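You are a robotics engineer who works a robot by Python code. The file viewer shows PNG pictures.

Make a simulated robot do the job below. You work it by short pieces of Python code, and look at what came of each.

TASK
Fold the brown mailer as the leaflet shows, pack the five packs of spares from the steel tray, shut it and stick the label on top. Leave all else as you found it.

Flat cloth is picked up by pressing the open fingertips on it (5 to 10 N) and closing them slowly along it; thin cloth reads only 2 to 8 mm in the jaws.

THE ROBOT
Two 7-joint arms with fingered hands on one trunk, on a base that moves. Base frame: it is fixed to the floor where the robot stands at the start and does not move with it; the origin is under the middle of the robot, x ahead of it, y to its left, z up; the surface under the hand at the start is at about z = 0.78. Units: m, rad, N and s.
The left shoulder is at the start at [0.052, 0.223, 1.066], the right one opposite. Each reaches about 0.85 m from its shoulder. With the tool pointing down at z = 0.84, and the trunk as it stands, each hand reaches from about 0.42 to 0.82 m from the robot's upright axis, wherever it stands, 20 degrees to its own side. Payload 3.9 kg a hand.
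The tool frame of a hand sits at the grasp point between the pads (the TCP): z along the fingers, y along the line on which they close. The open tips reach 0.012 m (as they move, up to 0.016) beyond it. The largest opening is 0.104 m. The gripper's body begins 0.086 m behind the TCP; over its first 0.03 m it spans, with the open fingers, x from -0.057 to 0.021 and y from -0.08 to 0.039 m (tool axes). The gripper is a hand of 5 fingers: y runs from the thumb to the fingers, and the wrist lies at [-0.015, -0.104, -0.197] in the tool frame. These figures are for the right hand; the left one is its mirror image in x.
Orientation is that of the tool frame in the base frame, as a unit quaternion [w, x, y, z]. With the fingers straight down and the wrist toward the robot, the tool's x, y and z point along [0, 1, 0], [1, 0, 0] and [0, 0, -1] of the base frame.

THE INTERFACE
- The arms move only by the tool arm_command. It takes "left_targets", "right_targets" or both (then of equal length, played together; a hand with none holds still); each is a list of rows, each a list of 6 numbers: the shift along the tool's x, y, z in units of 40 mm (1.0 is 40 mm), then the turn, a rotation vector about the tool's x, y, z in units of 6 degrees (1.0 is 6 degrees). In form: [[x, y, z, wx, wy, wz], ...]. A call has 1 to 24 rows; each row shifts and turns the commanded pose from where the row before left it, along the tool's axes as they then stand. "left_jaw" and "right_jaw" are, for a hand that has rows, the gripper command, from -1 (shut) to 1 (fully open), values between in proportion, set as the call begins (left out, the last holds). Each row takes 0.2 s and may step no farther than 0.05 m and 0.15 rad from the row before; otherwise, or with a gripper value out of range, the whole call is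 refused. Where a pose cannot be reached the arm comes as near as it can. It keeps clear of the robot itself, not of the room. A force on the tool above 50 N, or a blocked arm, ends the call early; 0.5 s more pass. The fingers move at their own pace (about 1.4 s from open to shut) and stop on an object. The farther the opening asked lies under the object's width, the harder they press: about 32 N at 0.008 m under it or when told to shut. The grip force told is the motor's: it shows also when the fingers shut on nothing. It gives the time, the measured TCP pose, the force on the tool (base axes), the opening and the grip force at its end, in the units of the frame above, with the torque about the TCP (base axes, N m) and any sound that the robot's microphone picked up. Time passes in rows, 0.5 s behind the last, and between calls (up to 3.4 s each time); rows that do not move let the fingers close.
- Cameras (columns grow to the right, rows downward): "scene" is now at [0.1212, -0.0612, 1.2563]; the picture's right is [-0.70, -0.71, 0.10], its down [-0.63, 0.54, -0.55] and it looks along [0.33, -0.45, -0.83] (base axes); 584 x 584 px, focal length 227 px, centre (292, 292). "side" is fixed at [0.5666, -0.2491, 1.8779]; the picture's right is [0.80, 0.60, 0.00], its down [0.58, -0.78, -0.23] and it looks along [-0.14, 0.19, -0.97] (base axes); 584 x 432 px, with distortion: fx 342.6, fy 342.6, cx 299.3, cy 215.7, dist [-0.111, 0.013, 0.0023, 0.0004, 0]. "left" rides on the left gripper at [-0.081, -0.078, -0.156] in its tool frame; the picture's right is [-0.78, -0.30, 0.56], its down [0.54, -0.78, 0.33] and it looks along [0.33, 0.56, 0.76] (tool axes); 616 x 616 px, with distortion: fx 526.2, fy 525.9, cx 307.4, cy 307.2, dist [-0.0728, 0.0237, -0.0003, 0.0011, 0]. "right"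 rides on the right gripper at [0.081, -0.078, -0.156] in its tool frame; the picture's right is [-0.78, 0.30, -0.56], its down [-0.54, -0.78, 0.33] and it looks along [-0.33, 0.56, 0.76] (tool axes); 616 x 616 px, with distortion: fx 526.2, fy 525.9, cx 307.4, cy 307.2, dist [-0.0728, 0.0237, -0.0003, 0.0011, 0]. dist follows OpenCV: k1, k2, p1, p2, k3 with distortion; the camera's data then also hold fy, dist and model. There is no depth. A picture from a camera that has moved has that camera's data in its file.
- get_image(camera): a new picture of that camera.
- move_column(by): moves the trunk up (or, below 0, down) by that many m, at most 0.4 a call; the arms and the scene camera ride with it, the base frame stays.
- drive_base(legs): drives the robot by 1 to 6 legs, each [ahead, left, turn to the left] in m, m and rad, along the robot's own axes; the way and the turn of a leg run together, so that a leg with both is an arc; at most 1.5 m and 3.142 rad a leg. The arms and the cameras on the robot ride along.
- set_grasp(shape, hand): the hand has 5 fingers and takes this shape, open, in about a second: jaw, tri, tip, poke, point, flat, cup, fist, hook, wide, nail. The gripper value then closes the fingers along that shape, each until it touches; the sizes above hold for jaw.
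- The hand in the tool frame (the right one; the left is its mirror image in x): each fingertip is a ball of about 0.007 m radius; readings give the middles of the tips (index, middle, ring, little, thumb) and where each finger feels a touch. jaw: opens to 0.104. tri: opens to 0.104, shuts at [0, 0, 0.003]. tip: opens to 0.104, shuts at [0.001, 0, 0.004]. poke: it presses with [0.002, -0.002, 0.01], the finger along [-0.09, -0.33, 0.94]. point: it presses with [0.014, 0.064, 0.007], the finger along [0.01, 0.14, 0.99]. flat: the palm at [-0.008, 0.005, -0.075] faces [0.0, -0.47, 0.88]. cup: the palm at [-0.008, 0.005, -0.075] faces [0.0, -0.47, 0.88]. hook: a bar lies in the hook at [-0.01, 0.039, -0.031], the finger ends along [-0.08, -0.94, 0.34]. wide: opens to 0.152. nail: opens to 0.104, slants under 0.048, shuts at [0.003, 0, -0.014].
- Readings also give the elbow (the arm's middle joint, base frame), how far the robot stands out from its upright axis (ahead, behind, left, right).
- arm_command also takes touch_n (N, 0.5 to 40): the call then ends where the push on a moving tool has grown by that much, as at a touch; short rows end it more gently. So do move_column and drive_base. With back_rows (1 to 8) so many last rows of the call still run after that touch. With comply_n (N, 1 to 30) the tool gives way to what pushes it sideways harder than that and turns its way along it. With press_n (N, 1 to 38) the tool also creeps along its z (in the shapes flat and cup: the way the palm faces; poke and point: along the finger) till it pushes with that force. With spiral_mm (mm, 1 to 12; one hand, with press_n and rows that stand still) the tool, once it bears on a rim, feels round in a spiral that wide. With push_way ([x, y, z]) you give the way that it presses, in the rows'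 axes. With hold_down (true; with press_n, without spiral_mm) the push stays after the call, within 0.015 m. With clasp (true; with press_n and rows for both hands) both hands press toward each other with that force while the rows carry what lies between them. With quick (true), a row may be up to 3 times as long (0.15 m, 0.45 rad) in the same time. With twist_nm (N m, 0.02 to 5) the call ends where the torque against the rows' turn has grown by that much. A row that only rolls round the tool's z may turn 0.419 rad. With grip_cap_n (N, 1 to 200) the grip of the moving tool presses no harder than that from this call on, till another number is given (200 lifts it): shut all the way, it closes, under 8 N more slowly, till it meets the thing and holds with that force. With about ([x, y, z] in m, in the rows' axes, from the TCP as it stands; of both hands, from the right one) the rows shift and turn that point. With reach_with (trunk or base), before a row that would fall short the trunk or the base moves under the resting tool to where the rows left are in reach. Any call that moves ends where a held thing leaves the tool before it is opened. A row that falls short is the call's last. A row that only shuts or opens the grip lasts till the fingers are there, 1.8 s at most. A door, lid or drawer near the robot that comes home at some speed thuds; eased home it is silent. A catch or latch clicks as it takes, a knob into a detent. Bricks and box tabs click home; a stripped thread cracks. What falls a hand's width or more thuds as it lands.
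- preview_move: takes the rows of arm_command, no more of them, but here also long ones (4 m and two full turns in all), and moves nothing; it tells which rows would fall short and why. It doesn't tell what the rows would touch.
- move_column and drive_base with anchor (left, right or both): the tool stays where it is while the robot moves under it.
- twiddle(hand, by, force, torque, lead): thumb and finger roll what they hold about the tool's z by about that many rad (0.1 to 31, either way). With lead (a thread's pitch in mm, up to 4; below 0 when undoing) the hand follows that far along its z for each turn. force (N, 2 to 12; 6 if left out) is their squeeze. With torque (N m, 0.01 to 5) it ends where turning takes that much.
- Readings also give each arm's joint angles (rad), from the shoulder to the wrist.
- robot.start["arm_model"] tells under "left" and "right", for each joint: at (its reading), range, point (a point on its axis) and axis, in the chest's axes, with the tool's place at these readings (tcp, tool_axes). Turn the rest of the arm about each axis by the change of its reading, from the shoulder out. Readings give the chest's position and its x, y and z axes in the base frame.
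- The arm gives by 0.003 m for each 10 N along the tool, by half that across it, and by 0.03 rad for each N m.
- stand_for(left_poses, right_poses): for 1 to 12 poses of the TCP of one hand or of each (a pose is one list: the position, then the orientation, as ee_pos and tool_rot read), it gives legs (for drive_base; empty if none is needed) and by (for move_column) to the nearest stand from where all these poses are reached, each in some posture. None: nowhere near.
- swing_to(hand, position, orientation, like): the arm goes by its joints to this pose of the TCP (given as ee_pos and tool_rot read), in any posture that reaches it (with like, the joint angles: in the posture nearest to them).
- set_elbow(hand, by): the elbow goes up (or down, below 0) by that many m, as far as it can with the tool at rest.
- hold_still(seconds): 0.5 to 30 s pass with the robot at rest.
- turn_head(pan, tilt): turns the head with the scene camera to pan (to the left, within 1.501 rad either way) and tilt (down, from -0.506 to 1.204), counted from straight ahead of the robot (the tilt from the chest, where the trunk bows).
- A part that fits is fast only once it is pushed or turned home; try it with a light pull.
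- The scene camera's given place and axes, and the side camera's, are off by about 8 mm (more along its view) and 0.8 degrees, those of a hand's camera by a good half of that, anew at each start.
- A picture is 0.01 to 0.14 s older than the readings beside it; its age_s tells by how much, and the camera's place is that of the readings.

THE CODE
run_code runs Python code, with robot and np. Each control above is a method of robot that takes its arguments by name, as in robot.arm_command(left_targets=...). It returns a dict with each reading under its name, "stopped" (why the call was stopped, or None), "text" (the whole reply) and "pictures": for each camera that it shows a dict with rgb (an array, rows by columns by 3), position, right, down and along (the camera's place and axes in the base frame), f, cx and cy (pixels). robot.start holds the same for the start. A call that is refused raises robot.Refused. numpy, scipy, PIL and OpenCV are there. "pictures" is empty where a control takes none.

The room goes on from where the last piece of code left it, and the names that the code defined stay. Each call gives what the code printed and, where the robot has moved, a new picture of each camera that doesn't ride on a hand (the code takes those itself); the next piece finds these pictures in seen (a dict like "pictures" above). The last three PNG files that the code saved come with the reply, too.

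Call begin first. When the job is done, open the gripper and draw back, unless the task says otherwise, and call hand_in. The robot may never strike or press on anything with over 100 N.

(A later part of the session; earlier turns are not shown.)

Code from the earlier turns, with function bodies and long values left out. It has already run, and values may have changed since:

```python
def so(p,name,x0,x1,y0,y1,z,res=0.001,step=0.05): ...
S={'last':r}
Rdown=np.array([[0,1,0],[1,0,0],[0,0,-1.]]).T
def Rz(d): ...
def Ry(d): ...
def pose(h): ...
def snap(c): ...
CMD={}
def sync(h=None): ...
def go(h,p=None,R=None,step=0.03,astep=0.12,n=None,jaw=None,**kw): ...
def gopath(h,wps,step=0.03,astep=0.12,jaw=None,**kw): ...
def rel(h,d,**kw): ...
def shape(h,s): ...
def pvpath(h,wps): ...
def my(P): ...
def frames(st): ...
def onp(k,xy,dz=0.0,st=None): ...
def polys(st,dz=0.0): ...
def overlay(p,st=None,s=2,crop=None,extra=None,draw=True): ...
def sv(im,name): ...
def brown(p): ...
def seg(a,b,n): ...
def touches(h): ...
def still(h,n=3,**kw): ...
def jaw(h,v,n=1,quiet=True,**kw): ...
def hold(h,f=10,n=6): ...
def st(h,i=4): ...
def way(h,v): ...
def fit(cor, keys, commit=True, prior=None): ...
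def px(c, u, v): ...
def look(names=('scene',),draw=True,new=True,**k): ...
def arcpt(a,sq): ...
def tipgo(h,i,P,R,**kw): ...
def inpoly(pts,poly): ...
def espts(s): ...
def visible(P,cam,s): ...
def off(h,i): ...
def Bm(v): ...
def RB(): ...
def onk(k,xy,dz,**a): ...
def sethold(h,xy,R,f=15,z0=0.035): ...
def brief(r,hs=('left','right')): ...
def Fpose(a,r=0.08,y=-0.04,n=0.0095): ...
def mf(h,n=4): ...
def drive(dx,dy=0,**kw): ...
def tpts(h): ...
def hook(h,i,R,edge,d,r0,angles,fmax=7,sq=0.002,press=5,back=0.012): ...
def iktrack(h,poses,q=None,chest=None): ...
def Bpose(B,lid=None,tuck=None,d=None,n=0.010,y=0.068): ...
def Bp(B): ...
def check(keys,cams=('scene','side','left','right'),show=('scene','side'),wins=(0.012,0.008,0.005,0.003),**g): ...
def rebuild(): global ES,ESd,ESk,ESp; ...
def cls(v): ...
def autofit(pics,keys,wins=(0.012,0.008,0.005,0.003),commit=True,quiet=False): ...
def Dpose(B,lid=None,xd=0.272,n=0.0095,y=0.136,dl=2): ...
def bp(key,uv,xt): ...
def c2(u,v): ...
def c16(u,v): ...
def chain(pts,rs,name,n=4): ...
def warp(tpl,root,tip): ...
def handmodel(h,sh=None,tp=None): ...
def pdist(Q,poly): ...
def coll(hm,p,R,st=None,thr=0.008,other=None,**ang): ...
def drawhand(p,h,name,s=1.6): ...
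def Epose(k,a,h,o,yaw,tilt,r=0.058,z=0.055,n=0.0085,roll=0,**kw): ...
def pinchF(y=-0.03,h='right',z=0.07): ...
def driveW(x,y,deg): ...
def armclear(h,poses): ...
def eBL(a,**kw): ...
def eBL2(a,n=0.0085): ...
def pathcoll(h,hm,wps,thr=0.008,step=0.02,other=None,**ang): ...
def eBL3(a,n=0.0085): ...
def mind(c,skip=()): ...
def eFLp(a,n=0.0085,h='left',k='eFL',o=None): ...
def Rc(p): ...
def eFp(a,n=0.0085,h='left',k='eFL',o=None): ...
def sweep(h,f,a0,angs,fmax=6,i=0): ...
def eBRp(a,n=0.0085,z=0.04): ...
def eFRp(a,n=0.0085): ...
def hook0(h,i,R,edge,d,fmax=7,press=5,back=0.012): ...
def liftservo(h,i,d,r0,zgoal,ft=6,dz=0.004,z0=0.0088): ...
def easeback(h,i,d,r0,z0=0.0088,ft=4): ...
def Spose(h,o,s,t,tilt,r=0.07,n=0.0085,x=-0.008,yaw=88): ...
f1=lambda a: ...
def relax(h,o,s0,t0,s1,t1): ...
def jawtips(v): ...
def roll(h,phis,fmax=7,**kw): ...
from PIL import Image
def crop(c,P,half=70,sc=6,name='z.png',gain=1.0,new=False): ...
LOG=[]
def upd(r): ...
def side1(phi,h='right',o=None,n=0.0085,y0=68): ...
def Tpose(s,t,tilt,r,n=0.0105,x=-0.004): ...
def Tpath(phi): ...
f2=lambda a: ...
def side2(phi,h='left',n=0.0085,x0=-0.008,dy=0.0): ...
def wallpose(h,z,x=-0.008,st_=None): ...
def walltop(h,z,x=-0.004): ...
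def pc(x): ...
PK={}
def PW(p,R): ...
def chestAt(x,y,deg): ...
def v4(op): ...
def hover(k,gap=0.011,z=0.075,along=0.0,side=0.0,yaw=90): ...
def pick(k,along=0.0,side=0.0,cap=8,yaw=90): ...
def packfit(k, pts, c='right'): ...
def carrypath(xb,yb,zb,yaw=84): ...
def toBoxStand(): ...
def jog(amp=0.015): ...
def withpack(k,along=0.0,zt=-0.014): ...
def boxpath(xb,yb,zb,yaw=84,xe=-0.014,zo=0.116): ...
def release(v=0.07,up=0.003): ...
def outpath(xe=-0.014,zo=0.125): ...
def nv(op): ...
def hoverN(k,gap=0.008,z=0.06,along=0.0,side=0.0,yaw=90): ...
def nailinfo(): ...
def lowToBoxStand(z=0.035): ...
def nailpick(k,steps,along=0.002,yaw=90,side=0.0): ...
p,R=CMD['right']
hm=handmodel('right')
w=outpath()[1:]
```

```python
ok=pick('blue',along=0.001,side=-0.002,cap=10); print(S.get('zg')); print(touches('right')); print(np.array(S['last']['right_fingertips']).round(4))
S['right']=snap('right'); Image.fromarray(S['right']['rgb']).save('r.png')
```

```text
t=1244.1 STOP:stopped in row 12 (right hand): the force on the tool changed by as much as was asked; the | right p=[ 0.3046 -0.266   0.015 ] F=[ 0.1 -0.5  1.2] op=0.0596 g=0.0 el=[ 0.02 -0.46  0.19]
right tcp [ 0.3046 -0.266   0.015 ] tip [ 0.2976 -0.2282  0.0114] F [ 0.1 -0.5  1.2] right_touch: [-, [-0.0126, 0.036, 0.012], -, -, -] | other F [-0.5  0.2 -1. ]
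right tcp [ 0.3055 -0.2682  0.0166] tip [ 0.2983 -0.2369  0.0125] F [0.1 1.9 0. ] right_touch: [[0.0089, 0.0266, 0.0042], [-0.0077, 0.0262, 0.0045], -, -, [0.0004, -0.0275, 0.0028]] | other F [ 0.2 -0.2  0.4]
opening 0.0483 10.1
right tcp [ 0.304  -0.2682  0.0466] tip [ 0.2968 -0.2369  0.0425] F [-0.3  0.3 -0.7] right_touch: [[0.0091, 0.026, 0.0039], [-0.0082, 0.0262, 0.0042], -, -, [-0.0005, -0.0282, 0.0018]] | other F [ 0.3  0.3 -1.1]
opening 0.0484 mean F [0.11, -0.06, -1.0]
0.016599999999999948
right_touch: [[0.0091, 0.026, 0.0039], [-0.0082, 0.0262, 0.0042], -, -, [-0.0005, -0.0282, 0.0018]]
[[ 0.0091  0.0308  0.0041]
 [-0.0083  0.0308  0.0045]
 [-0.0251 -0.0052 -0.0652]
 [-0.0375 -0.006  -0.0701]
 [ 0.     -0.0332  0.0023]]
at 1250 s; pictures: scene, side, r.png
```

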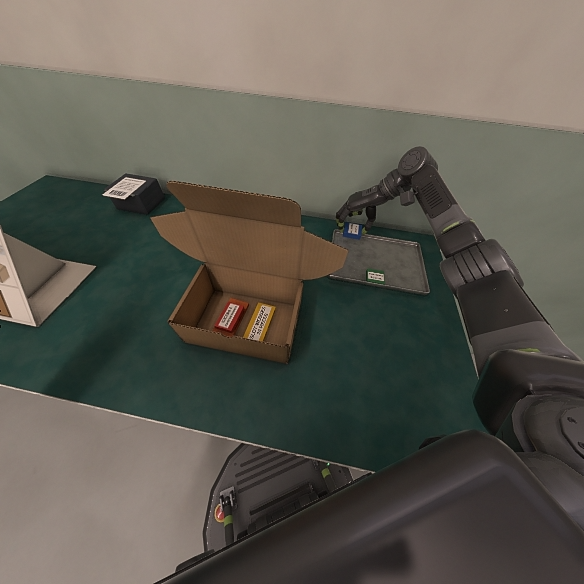

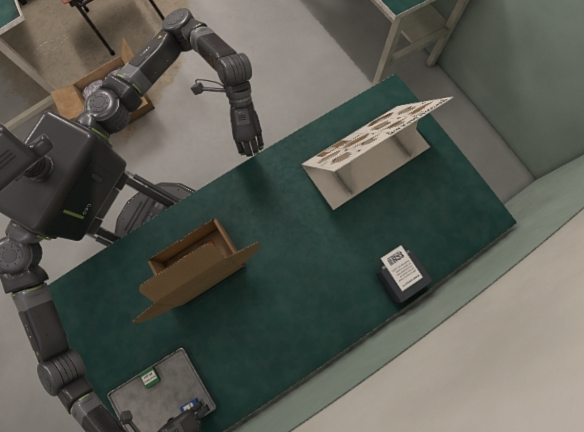

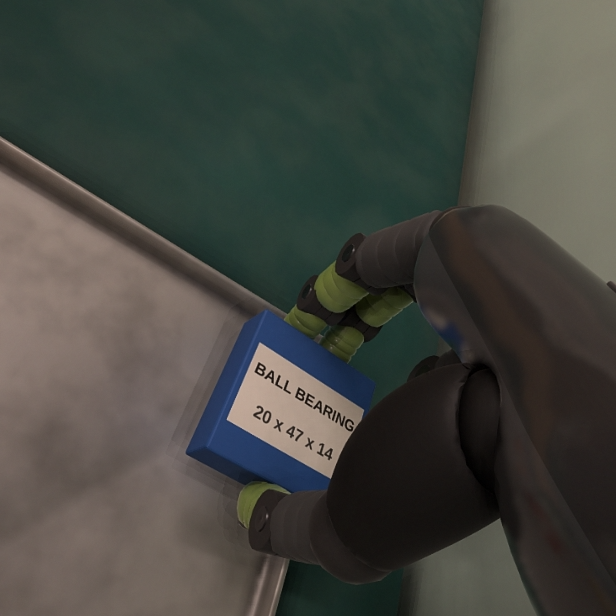

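```python
sync('right'); p,R=CMD['right']
gopath('right',[((0.25,-0.33,0.04),R),((0.24,-0.40,0.032),R)],step=0.012,quiet=True)
print(jog(0.014)); print(jog(0.02)); print(np.array(S['last']['right_fingertips']).round(4))
S['right']=snap('right'); Image.fromarray(S['right']['rgb']).save('r.png')
```

```text
jog: 0.0483 10.0 right_touch: [[0.0091, 0.0256, 0.0043], [-0.0076, 0.0262, 0.0041], -, -, [-0.0001, -0.0279, 0.0032]] False
True
jog: 0.0483 9.9 right_touch: [[0.009, 0.0261, 0.004], [-0.0072, 0.0255, 0.0037], -, -, [0.0001, -0.0274, 0.0033]] False
True
[[ 0.0091  0.0308  0.0041]
 [-0.0083  0.0308  0.0045]
 [-0.0257 -0.0044 -0.065 ]
 [-0.0375 -0.006  -0.0701]
 [ 0.     -0.0332  0.0023]]
at 1258 s; pictures: scene, side, r.png
```

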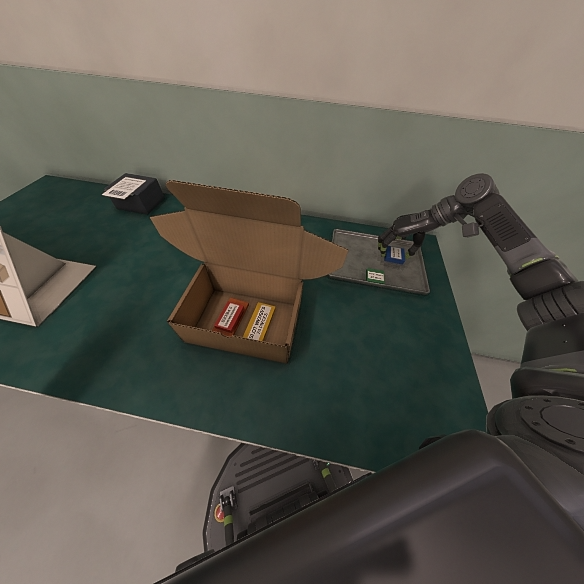

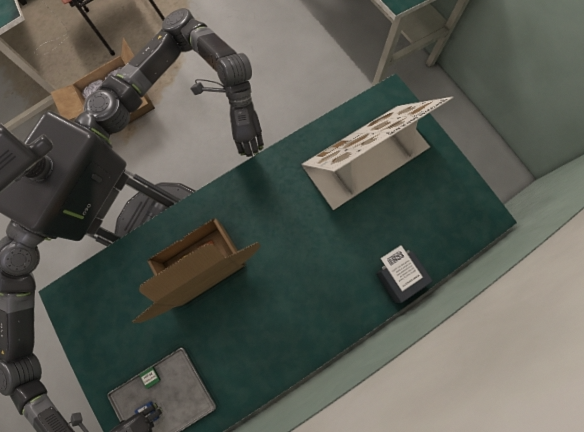

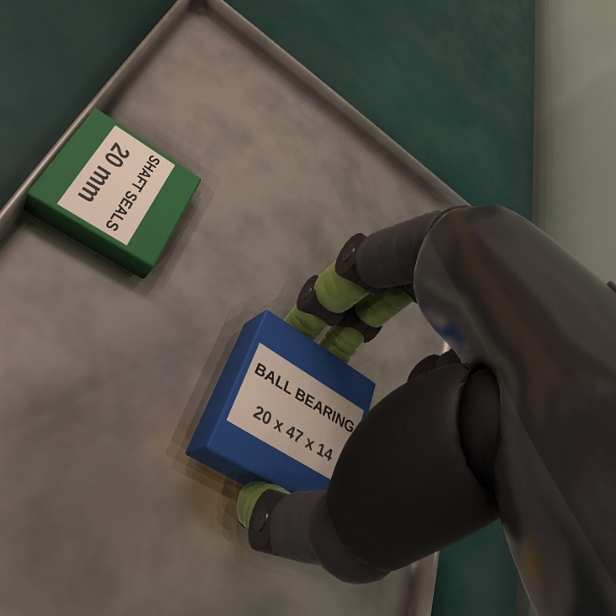

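```python
lowToBoxStand(0.045)
hm=withpack('blue',zt=0.002); w=boxpath(0.0,-0.034,0.026,zo=0.126); w[0]=(w[0][0]+[0,0,0.015],w[0][1])
c_=pathcoll('right',hm,w,thr=0.008); print(c_); r_=pvpath('right',w)
if r_ and min(list(c_.values())+[9])>3 and S['last']['right_opening']>0.03:
    sync('right'); gopath('right',w,step=0.014,astep=0.05,quiet=True); nailinfo(); print(S['bad'])
S['right']=snap('right'); Image.fromarray(S['right']['rgb']).save('r.png')
```

```text
tcp z 0.0489 index z 0.0448 thumb z 0.0466 op 0.0481 g 10.1 F [-0.2  0.  -0.2] right_touch: [[0.0088, 0.0256, 0.0045], [-0.0079, 0.0262, 0.0044], -, -, [-0.0001, -0.0282, 0.0032]]
[-0.3036, -0.3546, 0.193] stopped in leg 1: the held thing left the tool; the commanded pose is now the measured one
[-0.5772 -0.2076  0.    ] 30.05808544602489
t=1263.6 STOP:stopped in leg 1: the held thing left the tool; the commanded pose is now the measured one | left p=[-0.3871  0.292   0.1898] F=[0.2 0.6 0.6] op=0.0354 g=0.0 el=[-0.76  0.32  0.29] | right p=[-0.0401 -0.3635  0.0486] F=[0.4 0.7 0.1] op=0.0000 g=7.5 el=[-0.26 -0.65  0.36]
  tcp z 0.0486 index z 0.0441 thumb z 0.0455 op 0.0000 g 7.5 F [0.4 0.7 0.1] None
{}
every row is in reach
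at 1264 s; pictures: scene, side, r.png
```

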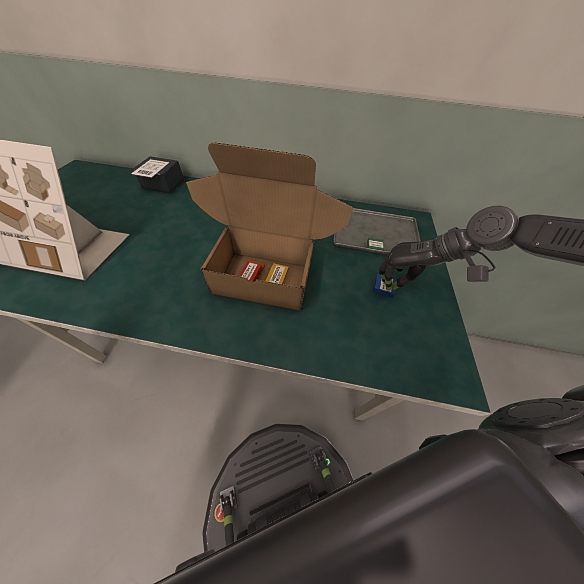

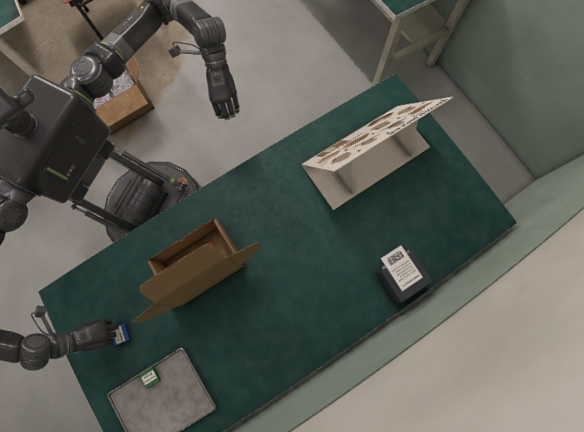

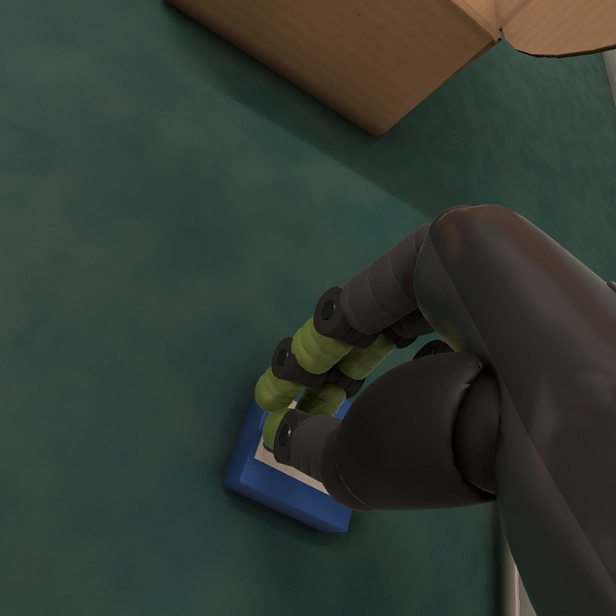

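```python
print(LOG[-4:]); print(S['last']['text'][:1500])
sync('right'); rel('right',(0,0,0.04),jaw=0.3,quiet=True); shape('right','nail'); sync('right')
S['right']=snap('right'); S['side']=snap('side')
so(S['right'],'h.png',-0.10,0.06,-0.44,-0.28,0.0145,res=0.0002,step=0.02)
so(S['side'],'h2.png',-0.10,0.06,-0.44,-0.28,0.0145,res=0.0002,step=0.02)
```

```text
[(933.3, 'heard: click, click'), (946.8, 'heard: click, click, click, click'), (952.5, 'heard: click, click'), (1042.0, 'heard: thud')]
time: 1263.6
left_ee_pos: [0.0388, 0.0559, 0.9698]
left_tool_rot: [0.003, 0.919, 0.394, 0.001]
left_contact_force: [0.4, 0.5, 0.6]
left_wrist_torque: [0.0, 0.0, -0.02]
left_opening: 0.0354
left_finger_force: 0.0
left_shape: jaw
left_fingertips: [[-0.0059, 0.026, 0.0037], [0.0102, 0.0256, 0.0038], [0.0281, 0.0269, -0.0002], [0.0436, 0.0285, -0.0121], [0.0005, -0.0271, 0.0035]]
left_joint angles: [1.635, 1.464, -1.159, 1.937, 1.974, -1.299, -0.461]
left_elbow: [-0.308, 0.2022, 1.0704]
right_ee_pos: [0.1535, -0.6769, 0.8286]
right_tool_rot: [0.001, 0.267, 0.964, 0.0]
right_contact_force: [0.6, 0.5, 0.1]
right_wrist_torque: [-0.02, 0.0, 0.02]
right_opening: 0.0
right_finger_force: 7.5
right_shape: tri
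right_fingertips: [[0.0089, 0.0043, 0.0045], [-0.0089, 0.0054, 0.0035], [-0.025, -0.0075, -0.0558], [-0.0366, -0.0077, -0.062], [0.0004, -0.0073, 0.0031]]
right_joint angles: [0.382, 1.829, -0.581, 1.95, 2.244, -0.688, -0.932]
right_elbow: [-0.1487, -0.8772, 1.1414]
trunk travel left (down, up): [-0.19, 0.202]
robot x, y, heading: [-0.3036, -0.3546, 0.193]
stands out: [0.486, 0.419, 0.613, 0.608]
chest position: [-0.2917, -0.3519, 1.0723]
chest axes: [[0.9705, 0.1924, -0.1451], [-0.1945, 0.9809, 0.0001], [0.1424, 0.0281, 0.9894]]
head pan, tilt: [-0.351, 0.799]
stopped in leg 1: the held thing left the tool; the commanded pose is now the measured one
at 1267 s; pictures: scene, side, h.png, h2.png
```

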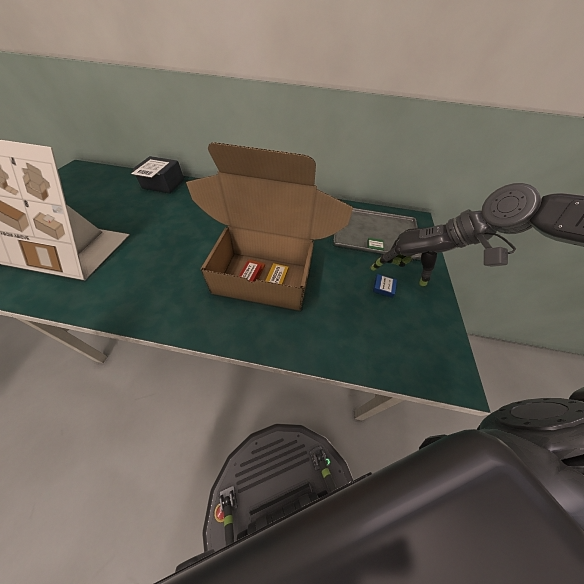

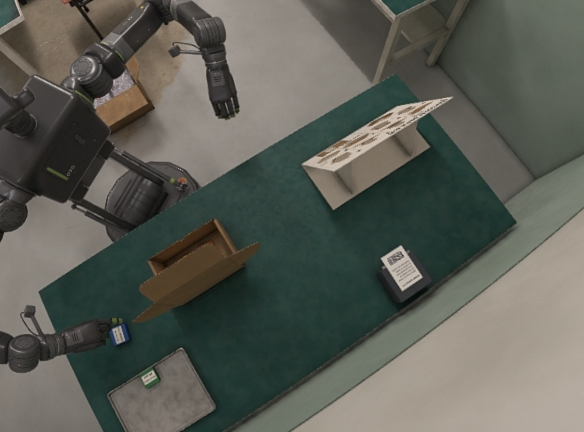

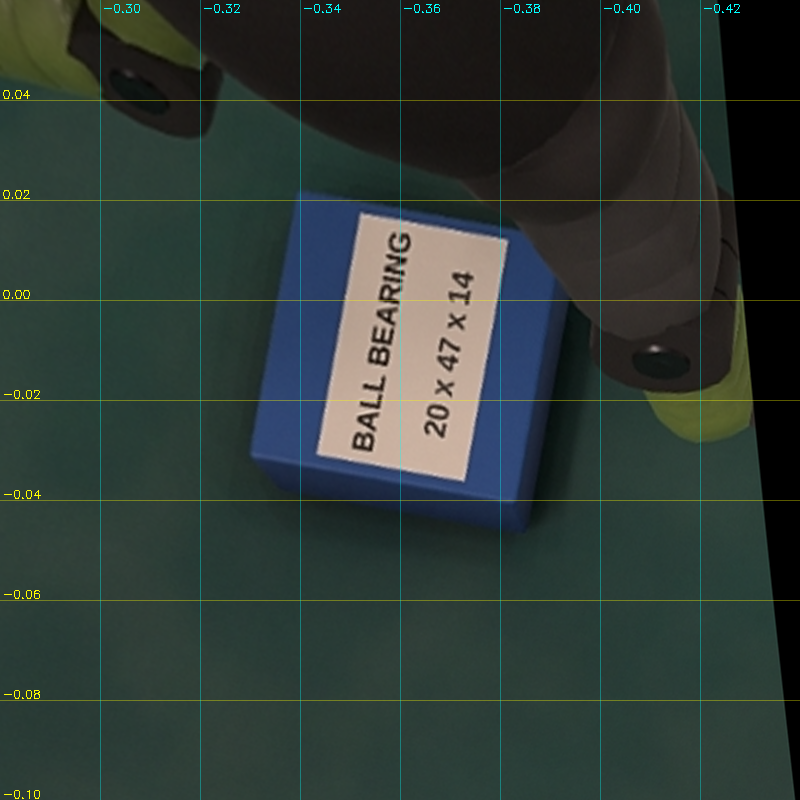

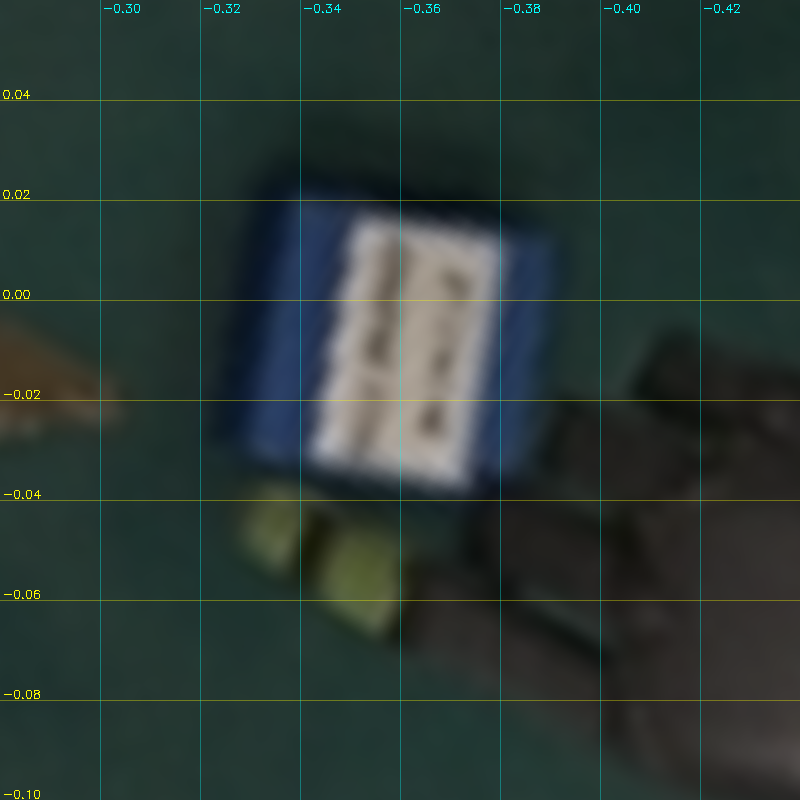

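```python
PK['blue']=(-0.0094,-0.3613,-10.3,0.0537,0.0537,0.0145)
driveW(-0.59,-0.21,30)
hoverN('blue',gap=0.011,z=0.045)
```

```text
[-0.3197, -0.3534, 0.198] None
[-0.5929 -0.2117  0.    ] 30.3445643435903
t=1270.4 | left p=[-0.3997  0.2898  0.1885] F=[-0.1  0.4 -1.3] op=0.0354 g=0.0 el=[-0.77  0.32  0.29] | right p=[-0.0528 -0.3651  0.0892] F=[ 1.2  0.9 -0.5] op=0.0911 g=0.1 el=[-0.29 -0.66  0.38]
0.0643
at 1273 s; pictures: scene, side, h.png
```

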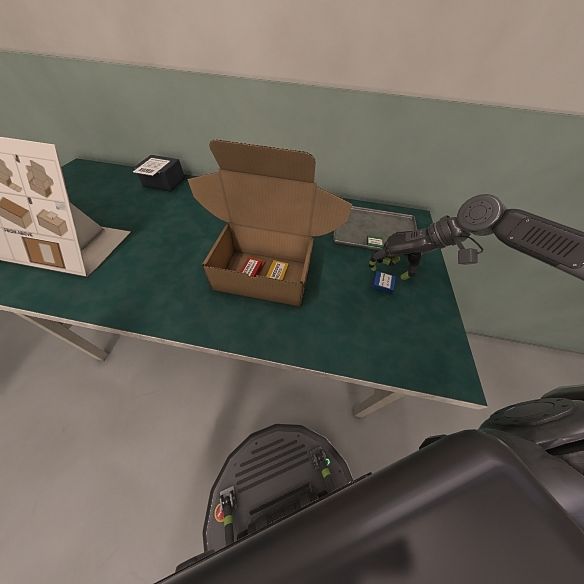

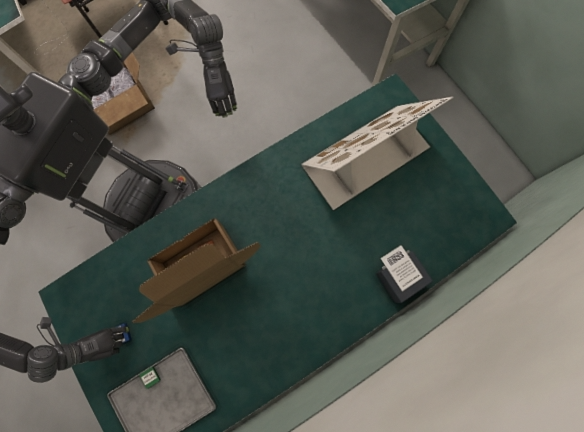

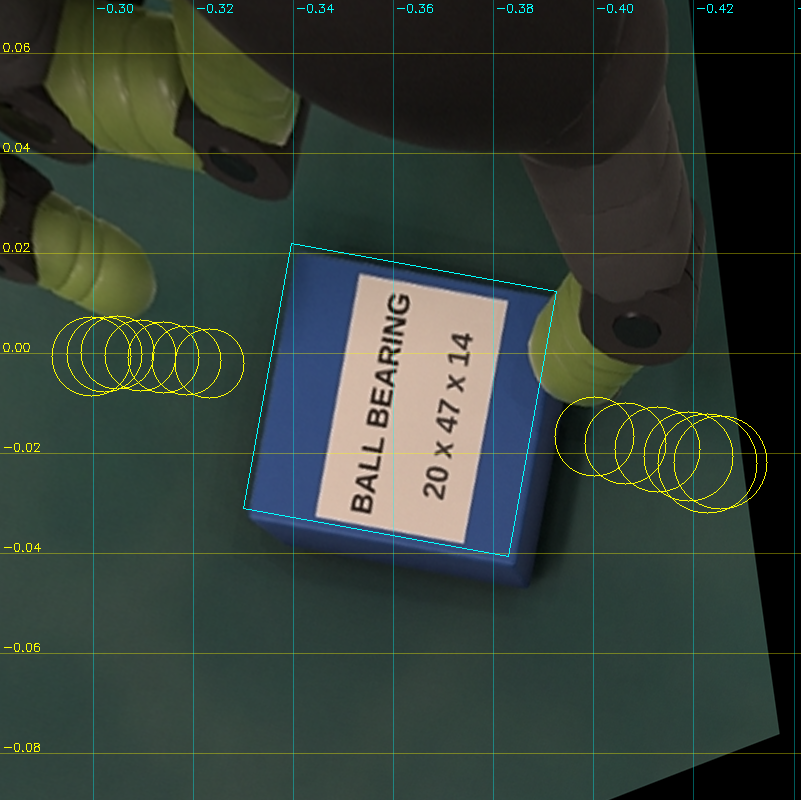

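```python
PK['blue']=(-0.0108,-0.3622,-10.3,0.0537,0.0537,0.0145)
ok=nailpick('blue',(0.13,),along=0.0015)
if ok: print(jog(0.015)); print(jog(0.02))
S['right']=snap('right'); Image.fromarray(S['right']['rgb']).save('r.png')
```

```text
t=1275.9 STOP:stopped in row 7 (right hand): the force on the tool changed by as much as was asked; the  | right p=[-0.0122 -0.3629  0.0069] F=[-0.3 -0.   0.2] op=0.0643 g=0.0 el=[-0.25 -0.65  0.27]
  tcp z 0.0069 index z 0.0089 thumb z 0.0101 op 0.0643 g 0.0 F [-0.3 -0.   0.2] right_touch: [-, -, -, -, [-0.0032, -0.0413, 0.0069]]
  tcp z 0.0064 index z 0.0101 thumb z 0.0100 op 0.0627 g 10.0 F [-1.   0.8  3.2] right_touch: [[0.0005, 0.0273, -0.0033], -, -, -, [0.0003, -0.0272, -0.0041]]
  tcp z 0.0041 index z 0.0079 thumb z 0.0088 op 0.0609 g 5.2 F [ 0.1 -0.1  0.1] right_touch: [[0.0004, 0.0278, -0.0042], -, -, -, [0.0004, -0.0284, -0.0052]]
  tcp z 0.0018 index z 0.0080 thumb z 0.0086 op 0.0579 g 5.3 F [ 0.6 -0.5  2.1] right_touch: [[0.0017, 0.029, -0.0024], -, -, -, [-0.0023, -0.029, -0.0033]]
  tcp z 0.0113 index z 0.0184 thumb z 0.0183 op 0.0572 g 4.9 F [ 0.7 -0.4 -0.5] right_touch: [[0.0003, 0.0271, -0.0067], -, -, -, [0.0006, -0.0271, -0.0081]]
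  tcp z 0.0209 index z 0.0280 thumb z 0.0287 op 0.0562 g 5.5 F [ 0.4 -0.3 -0.6] right_touch: [[0.0009, 0.0273, -0.0076], -, -, -, [0.0005, -0.027, -0.0086]]
jog: 0.0562 5.2 right_touch: [[-0.0003, 0.0269, -0.0073], -, -, -, [0.0, -0.0263, -0.0089]] False
True
jog: 0.0554 4.6 right_touch: [[0.0009, 0.0278, -0.0081], -, -, -, [-0.0002, -0.0261, -0.0084]] False
True
at 1289 s; pictures: scene, side, r.png
```

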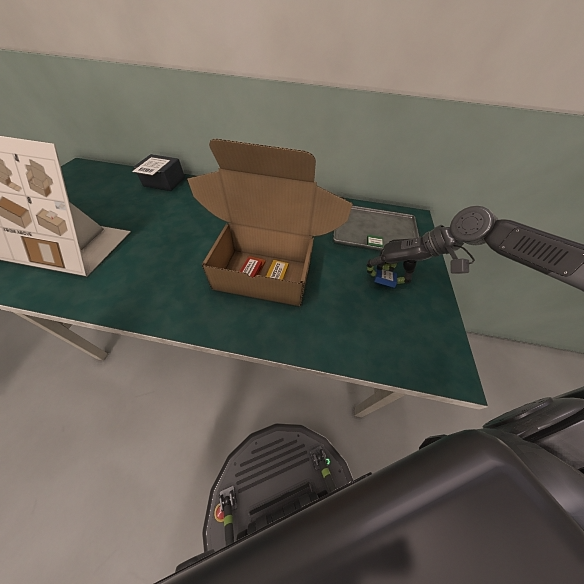

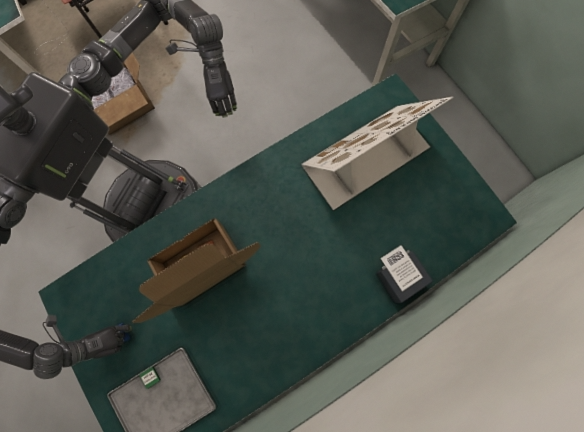

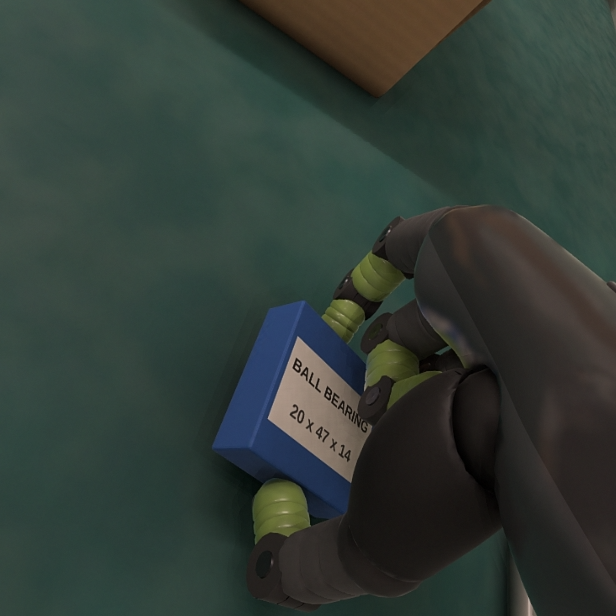

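```python
sync('right'); p,R=CMD['right']
go('right',np.array([p[0],p[1],0.0035]),R,step=0.003,quiet=True); nailinfo()
release(nv(0.068),0.004); nailinfo()
sync('right'); rel('right',(0,0,0.06),step=0.01,quiet=True); shape('right','tri'); sync('right')
hover('blue',gap=0.012,z=0.05)
```

```text
tcp z 0.0026 index z 0.0100 thumb z 0.0117 op 0.0552 g 5.3 F [-1.  -0.1 -0.8] right_touch: [[-0.0003, 0.0273, -0.0073], -, -, -, [0.0005, -0.0269, -0.0086]]
right tcp [-0.0124 -0.3599  0.0086] tip [-0.0052 -0.3199  0.0077] F [-0.6  1.3  3.7] right_touch: [[0.0028, 0.0434, 0.0087], -, -, -, [-0.007, -0.042, 0.009]] | other F [ 0.7 -0.6  0.1]
0.0667
  tcp z 0.0086 index z 0.0077 thumb z 0.0088 op 0.0667 g 0.0 F [-0.6  1.3  3.7] right_touch: [[0.0028, 0.0434, 0.0087], -, -, -, [-0.007, -0.042, 0.009]]
0.0678
at 1297 s; pictures: scene, side, h.png
```

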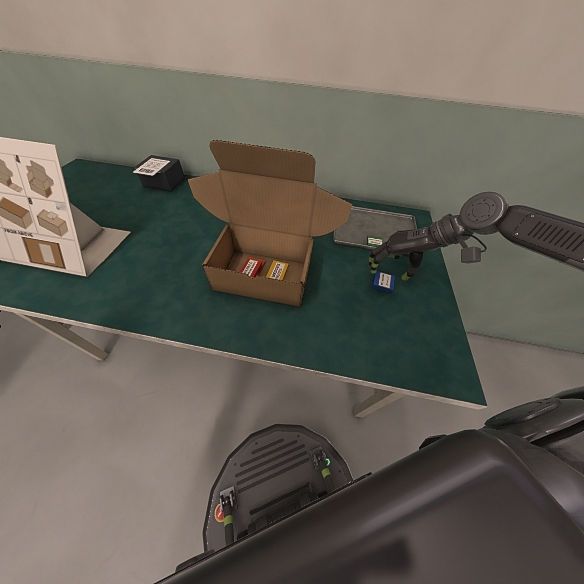

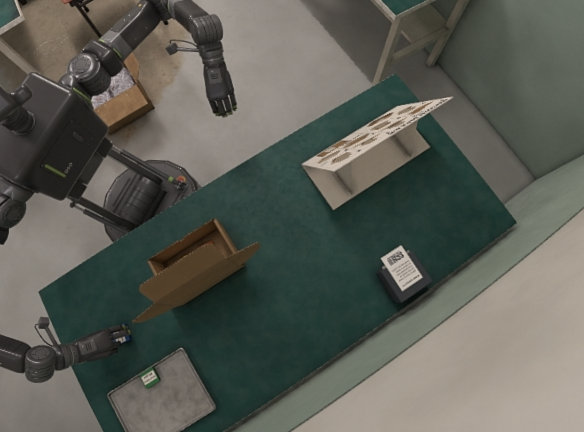

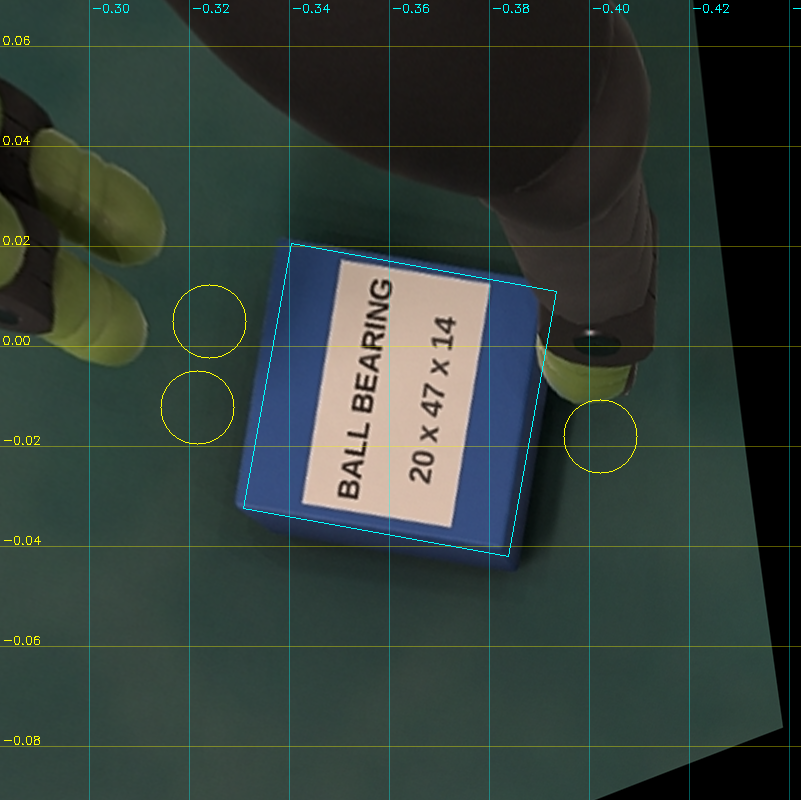

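```python
PK['blue']=(-0.0098,-0.360,-9,0.0537,0.0537,0.0145)
R=Rz(81)@Ry(-1.3)@Rdown; p=np.array([-0.0098,-0.360,0])
sync('right'); go('right',p+[0,0,0.03],R,step=0.01,quiet=True); go('right',p+[0,0,0.006],R,step=0.002,touch_n=2,quiet=True); nailinfo()
still('right',8,jr=-1,grip_cap_n=8,quiet=True); nailinfo()
sync('right'); rel('right',(0,0,0.018),step=0.005,quiet=True); nailinfo()
print(jog(0.015)); print(np.array(S['last']['right_fingertips']).round(4))
S['right']=snap('right'); Image.fromarray(S['right']['rgb']).save('r.png')
```

```text
t=1300.2 STOP:stopped in row 12 (right hand): the force on the tool changed by as much as was asked; the | right p=[-0.0076 -0.3566  0.0148] F=[-0.9 -0.3  0.3] op=0.0679 g=0.1 el=[-0.25 -0.65  0.25]
  tcp z 0.0148 index z 0.0110 thumb z 0.0108 op 0.0679 g 0.1 F [-0.9 -0.3  0.3] None
  tcp z 0.0148 index z 0.0115 thumb z 0.0108 op 0.0492 g 7.6 F [-0.4  0.1 -0.5] right_touch: [[0.009, 0.0191, 0.004], [-0.0079, 0.0197, 0.0044], -, -, [0.0002, -0.035, 0.0041]]
  tcp z 0.0301 index z 0.0268 thumb z 0.0261 op 0.0463 g 7.6 F [-0.6 -0.3 -0.9] right_touch: [[0.0095, 0.0189, 0.0047], [-0.0085, 0.0191, 0.0041], -, -, [-0.0002, -0.0352, 0.0028]]
jog: 0.0461 8.4 right_touch: [[0.0085, 0.0186, 0.0038], [-0.0084, 0.0193, 0.0045], -, -, [0.0002, -0.0356, 0.003]] False
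True
[[ 0.0075  0.0241  0.0037]
 [-0.008   0.0235  0.004 ]
 [-0.0255 -0.0055 -0.065 ]
 [-0.0365 -0.0065 -0.0707]
 [ 0.0001 -0.0408  0.0033]]
at 1307 s; pictures: scene, side, r.png
```

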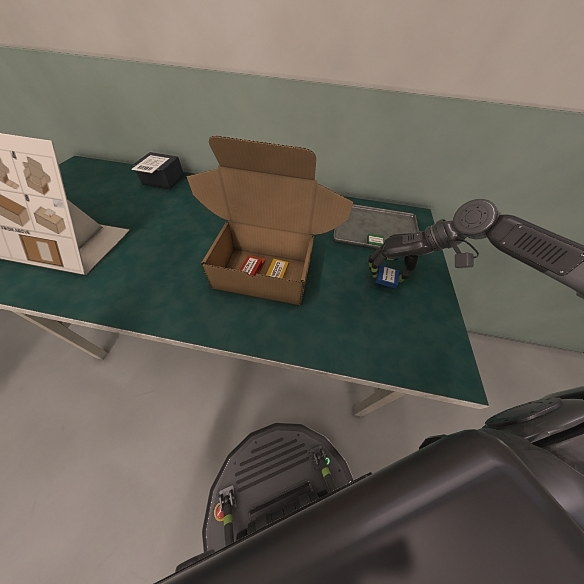

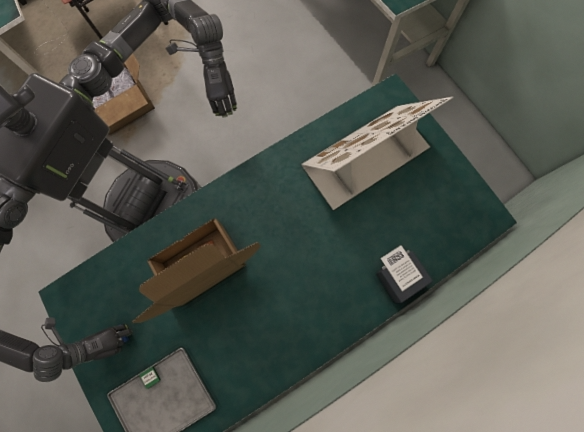

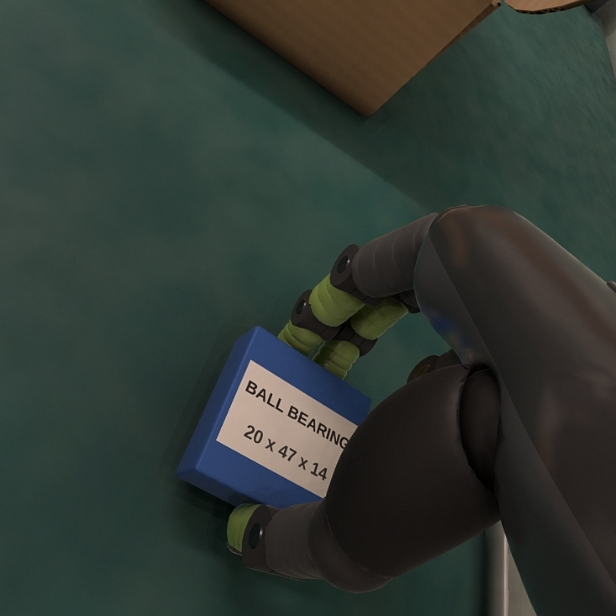

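```python
sync('right'); p,R=CMD['right']
go('right',np.array([p[0],p[1],0.0148]),R,step=0.003,quiet=True); nailinfo()
jaw('right',v4(0.066),5); nailinfo(); sync('right')
p,R=CMD['right']; p=p+R@np.array([0,-0.006,0])
R=Rz(81)@Ry(-0.5)@Rdown
go('right',np.array([p[0],p[1],0.013]),R,step=0.002,quiet=True); sync('right'); still('right',6,press_n=2,quiet=True); nailinfo()
```

```text
tcp z 0.0152 index z 0.0119 thumb z 0.0111 op 0.0461 g 8.2 F [-0.2  1.3  0. ] right_touch: [[0.0087, 0.0189, 0.0045], [-0.0087, 0.0191, 0.0041], -, -, [0.0, -0.0356, 0.0029]]
  tcp z 0.0156 index z 0.0128 thumb z 0.0115 op 0.0672 g 0.1 F [-0.1 -0.3 -0.3] right_touch: [-, -, -, -, [-0.0005, -0.0345, 0.0034]]
  tcp z 0.0108 index z 0.0076 thumb z 0.0071 op 0.0661 g 0.1 F [-0.2  1.2  3.1] right_touch: [-, [-0.0135, 0.0406, 0.0117], -, -, [0.0037, -0.0458, 0.0113]]
at 1313 s; pictures: scene, side
```

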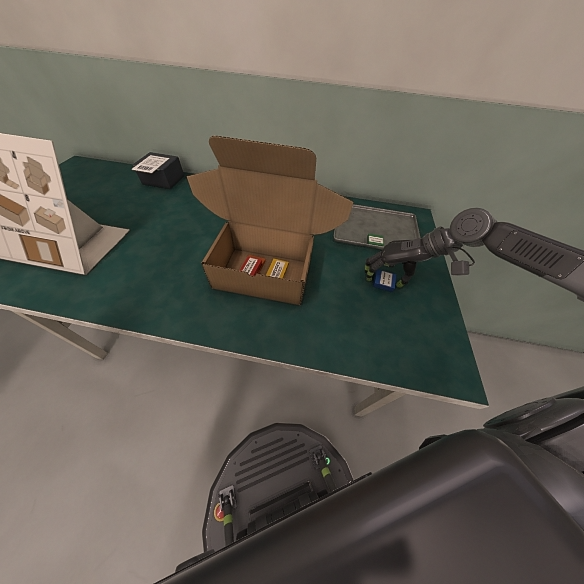

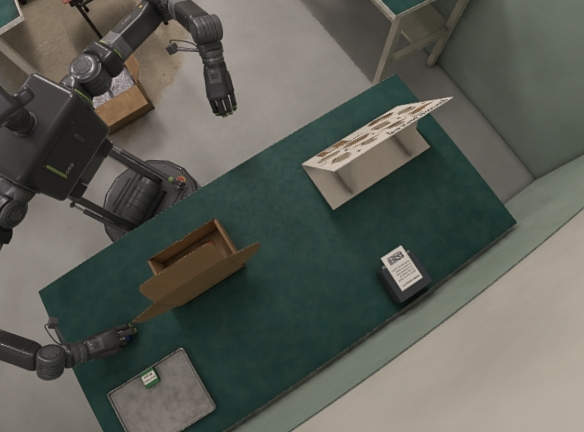

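```python
sync('right'); rel('right',(0,0,0.0008),quiet=True); nailinfo()
still('right',8,jr=-1,grip_cap_n=8,quiet=True); nailinfo(); S['zg']=pose('right')[0][2]
sync('right'); rel('right',(0,0,0.018),step=0.005,quiet=True); nailinfo()
print(jog(0.015)); print(np.array(S['last']['right_fingertips']).round(4))
S['right']=snap('right'); Image.fromarray(S['right']['rgb']).save('r.png')
hm=withpack('blue',zt=-0.003); w=boxpath(0.0,-0.034,0.023,zo=0.124); w[0]=(w[0][0]+[0,0,0.005],w[0][1])
c_=pathcoll('right',hm,w,thr=0.008); print(c_); r_=pvpath('right',w)
```

```text
tcp z 0.0107 index z 0.0075 thumb z 0.0073 op 0.0661 g 0.2 F [-0.4  0.9  3.4] right_touch: [-, [-0.0121, 0.0398, 0.0122], -, -, [0.0045, -0.0459, 0.0106]]
  tcp z 0.0116 index z 0.0079 thumb z 0.0080 op 0.0479 g 7.8 F [ 0.4 -0.5  2.8] right_touch: [[0.0096, 0.0244, 0.0038], [-0.0084, 0.0257, 0.005], -, -, [0.0005, -0.0325, 0.006]]
  tcp z 0.0289 index z 0.0254 thumb z 0.0252 op 0.0476 g 8.3 F [ 1.   0.1 -1.6] right_touch: [[0.0089, 0.0255, 0.0037], [-0.0084, 0.0252, 0.0043], -, -, [-0.0005, -0.0286, 0.0034]]
jog: 0.0481 8.1 right_touch: [[0.0086, 0.0252, 0.0037], [-0.0092, 0.0255, 0.0037], -, -, [-0.0014, -0.028, 0.0024]] False
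True
[[ 0.0079  0.0306  0.0038]
 [-0.0086  0.03    0.0038]
 [-0.0244 -0.0048 -0.0648]
 [-0.037  -0.0051 -0.0695]
 [-0.0012 -0.0341  0.0028]]
{}
every row is in reach
at 1319 s; pictures: scene, side, r.png
```

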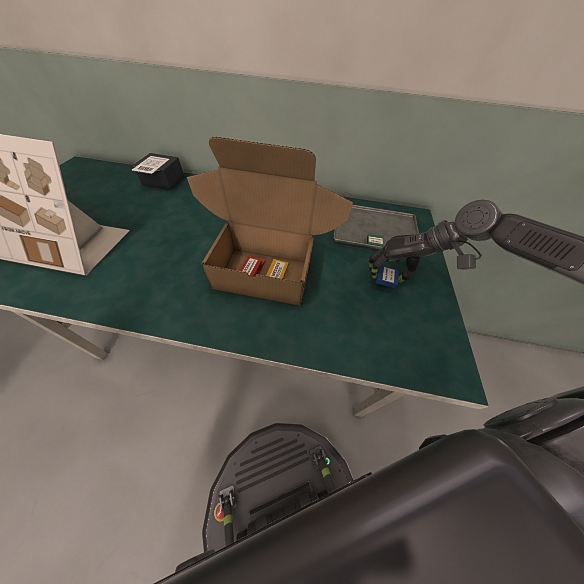

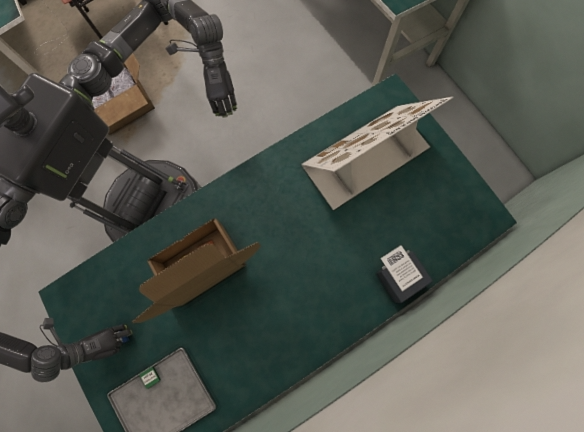

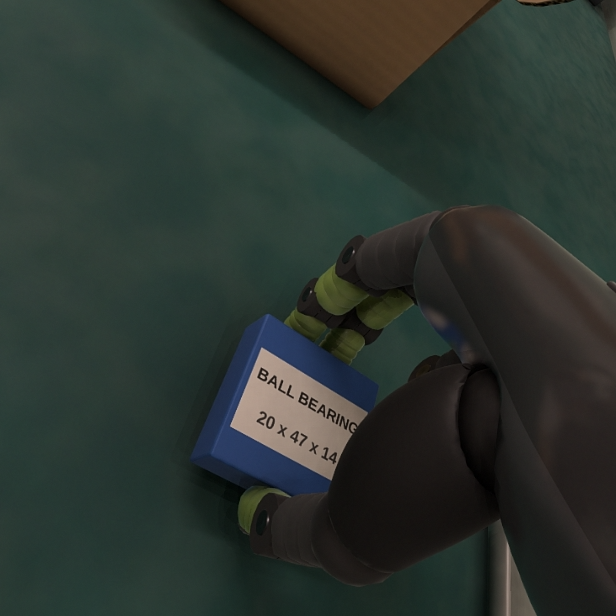

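```python
sync('right'); gopath('right',w,step=0.014,astep=0.05,quiet=True); nailinfo(); print(S['bad'])
S['right']=snap('right'); Image.fromarray(S['right']['rgb']).save('r.png')
```

```text
tcp z 0.0417 index z 0.0368 thumb z 0.0384 op 0.0477 g 8.4 F [-0.8  0.1 -0.6] right_touch: [[0.0085, 0.0246, 0.0033], [-0.0086, 0.0243, 0.0038], -, -, [0.0, -0.0287, 0.0029]]
False
at 1328 s; pictures: scene, side, r.png
```

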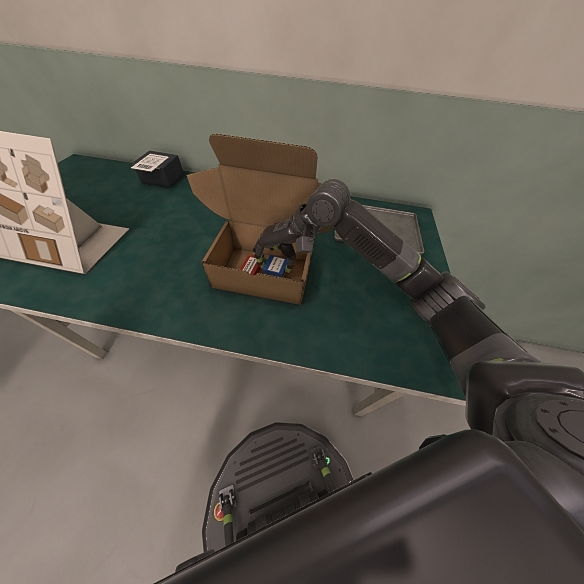

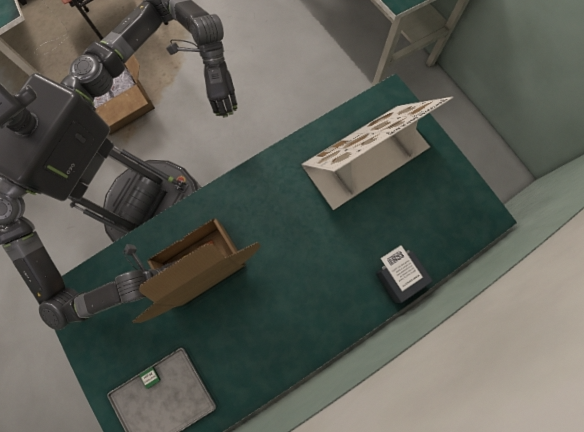

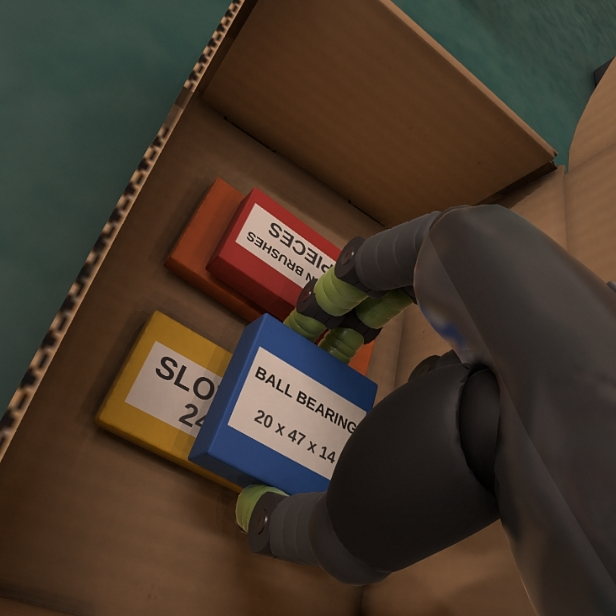

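```python
sync('right'); p,R=CMD['right']; go('right',np.array([p[0],p[1],0.0222]),R,step=0.003,quiet=True); nailinfo()
jaw('right',v4(0.062),5); nailinfo()
sync('right'); p,R=CMD['right']
go('right',p+[0,0,0.03],R,step=0.006,quiet=True); nailinfo()
S['right']=snap('right'); Image.fromarray(S['right']['rgb']).save('r.png')
hm=handmodel('right'); w=outpath()[1:]; print(pathcoll('right',hm,w,thr=0.008))
```

```text
tcp z 0.0266 index z 0.0221 thumb z 0.0228 op 0.0478 g 7.7 F [ 0.4 -0.9  9.3] right_touch: [[0.0076, 0.0246, 0.0046], [-0.0083, 0.0453, -0.0002], -, -, [-0.0003, -0.0291, 0.0022]]
  tcp z 0.0267 index z 0.0234 thumb z 0.0230 op 0.0635 g 0.0 F [ 0.  -0.1  0.2] None
  tcp z 0.0497 index z 0.0457 thumb z 0.0467 op 0.0635 g 0.0 F [-0.   0.1 -0.4] None
{}
at 1334 s; pictures: scene, side, r.png
```

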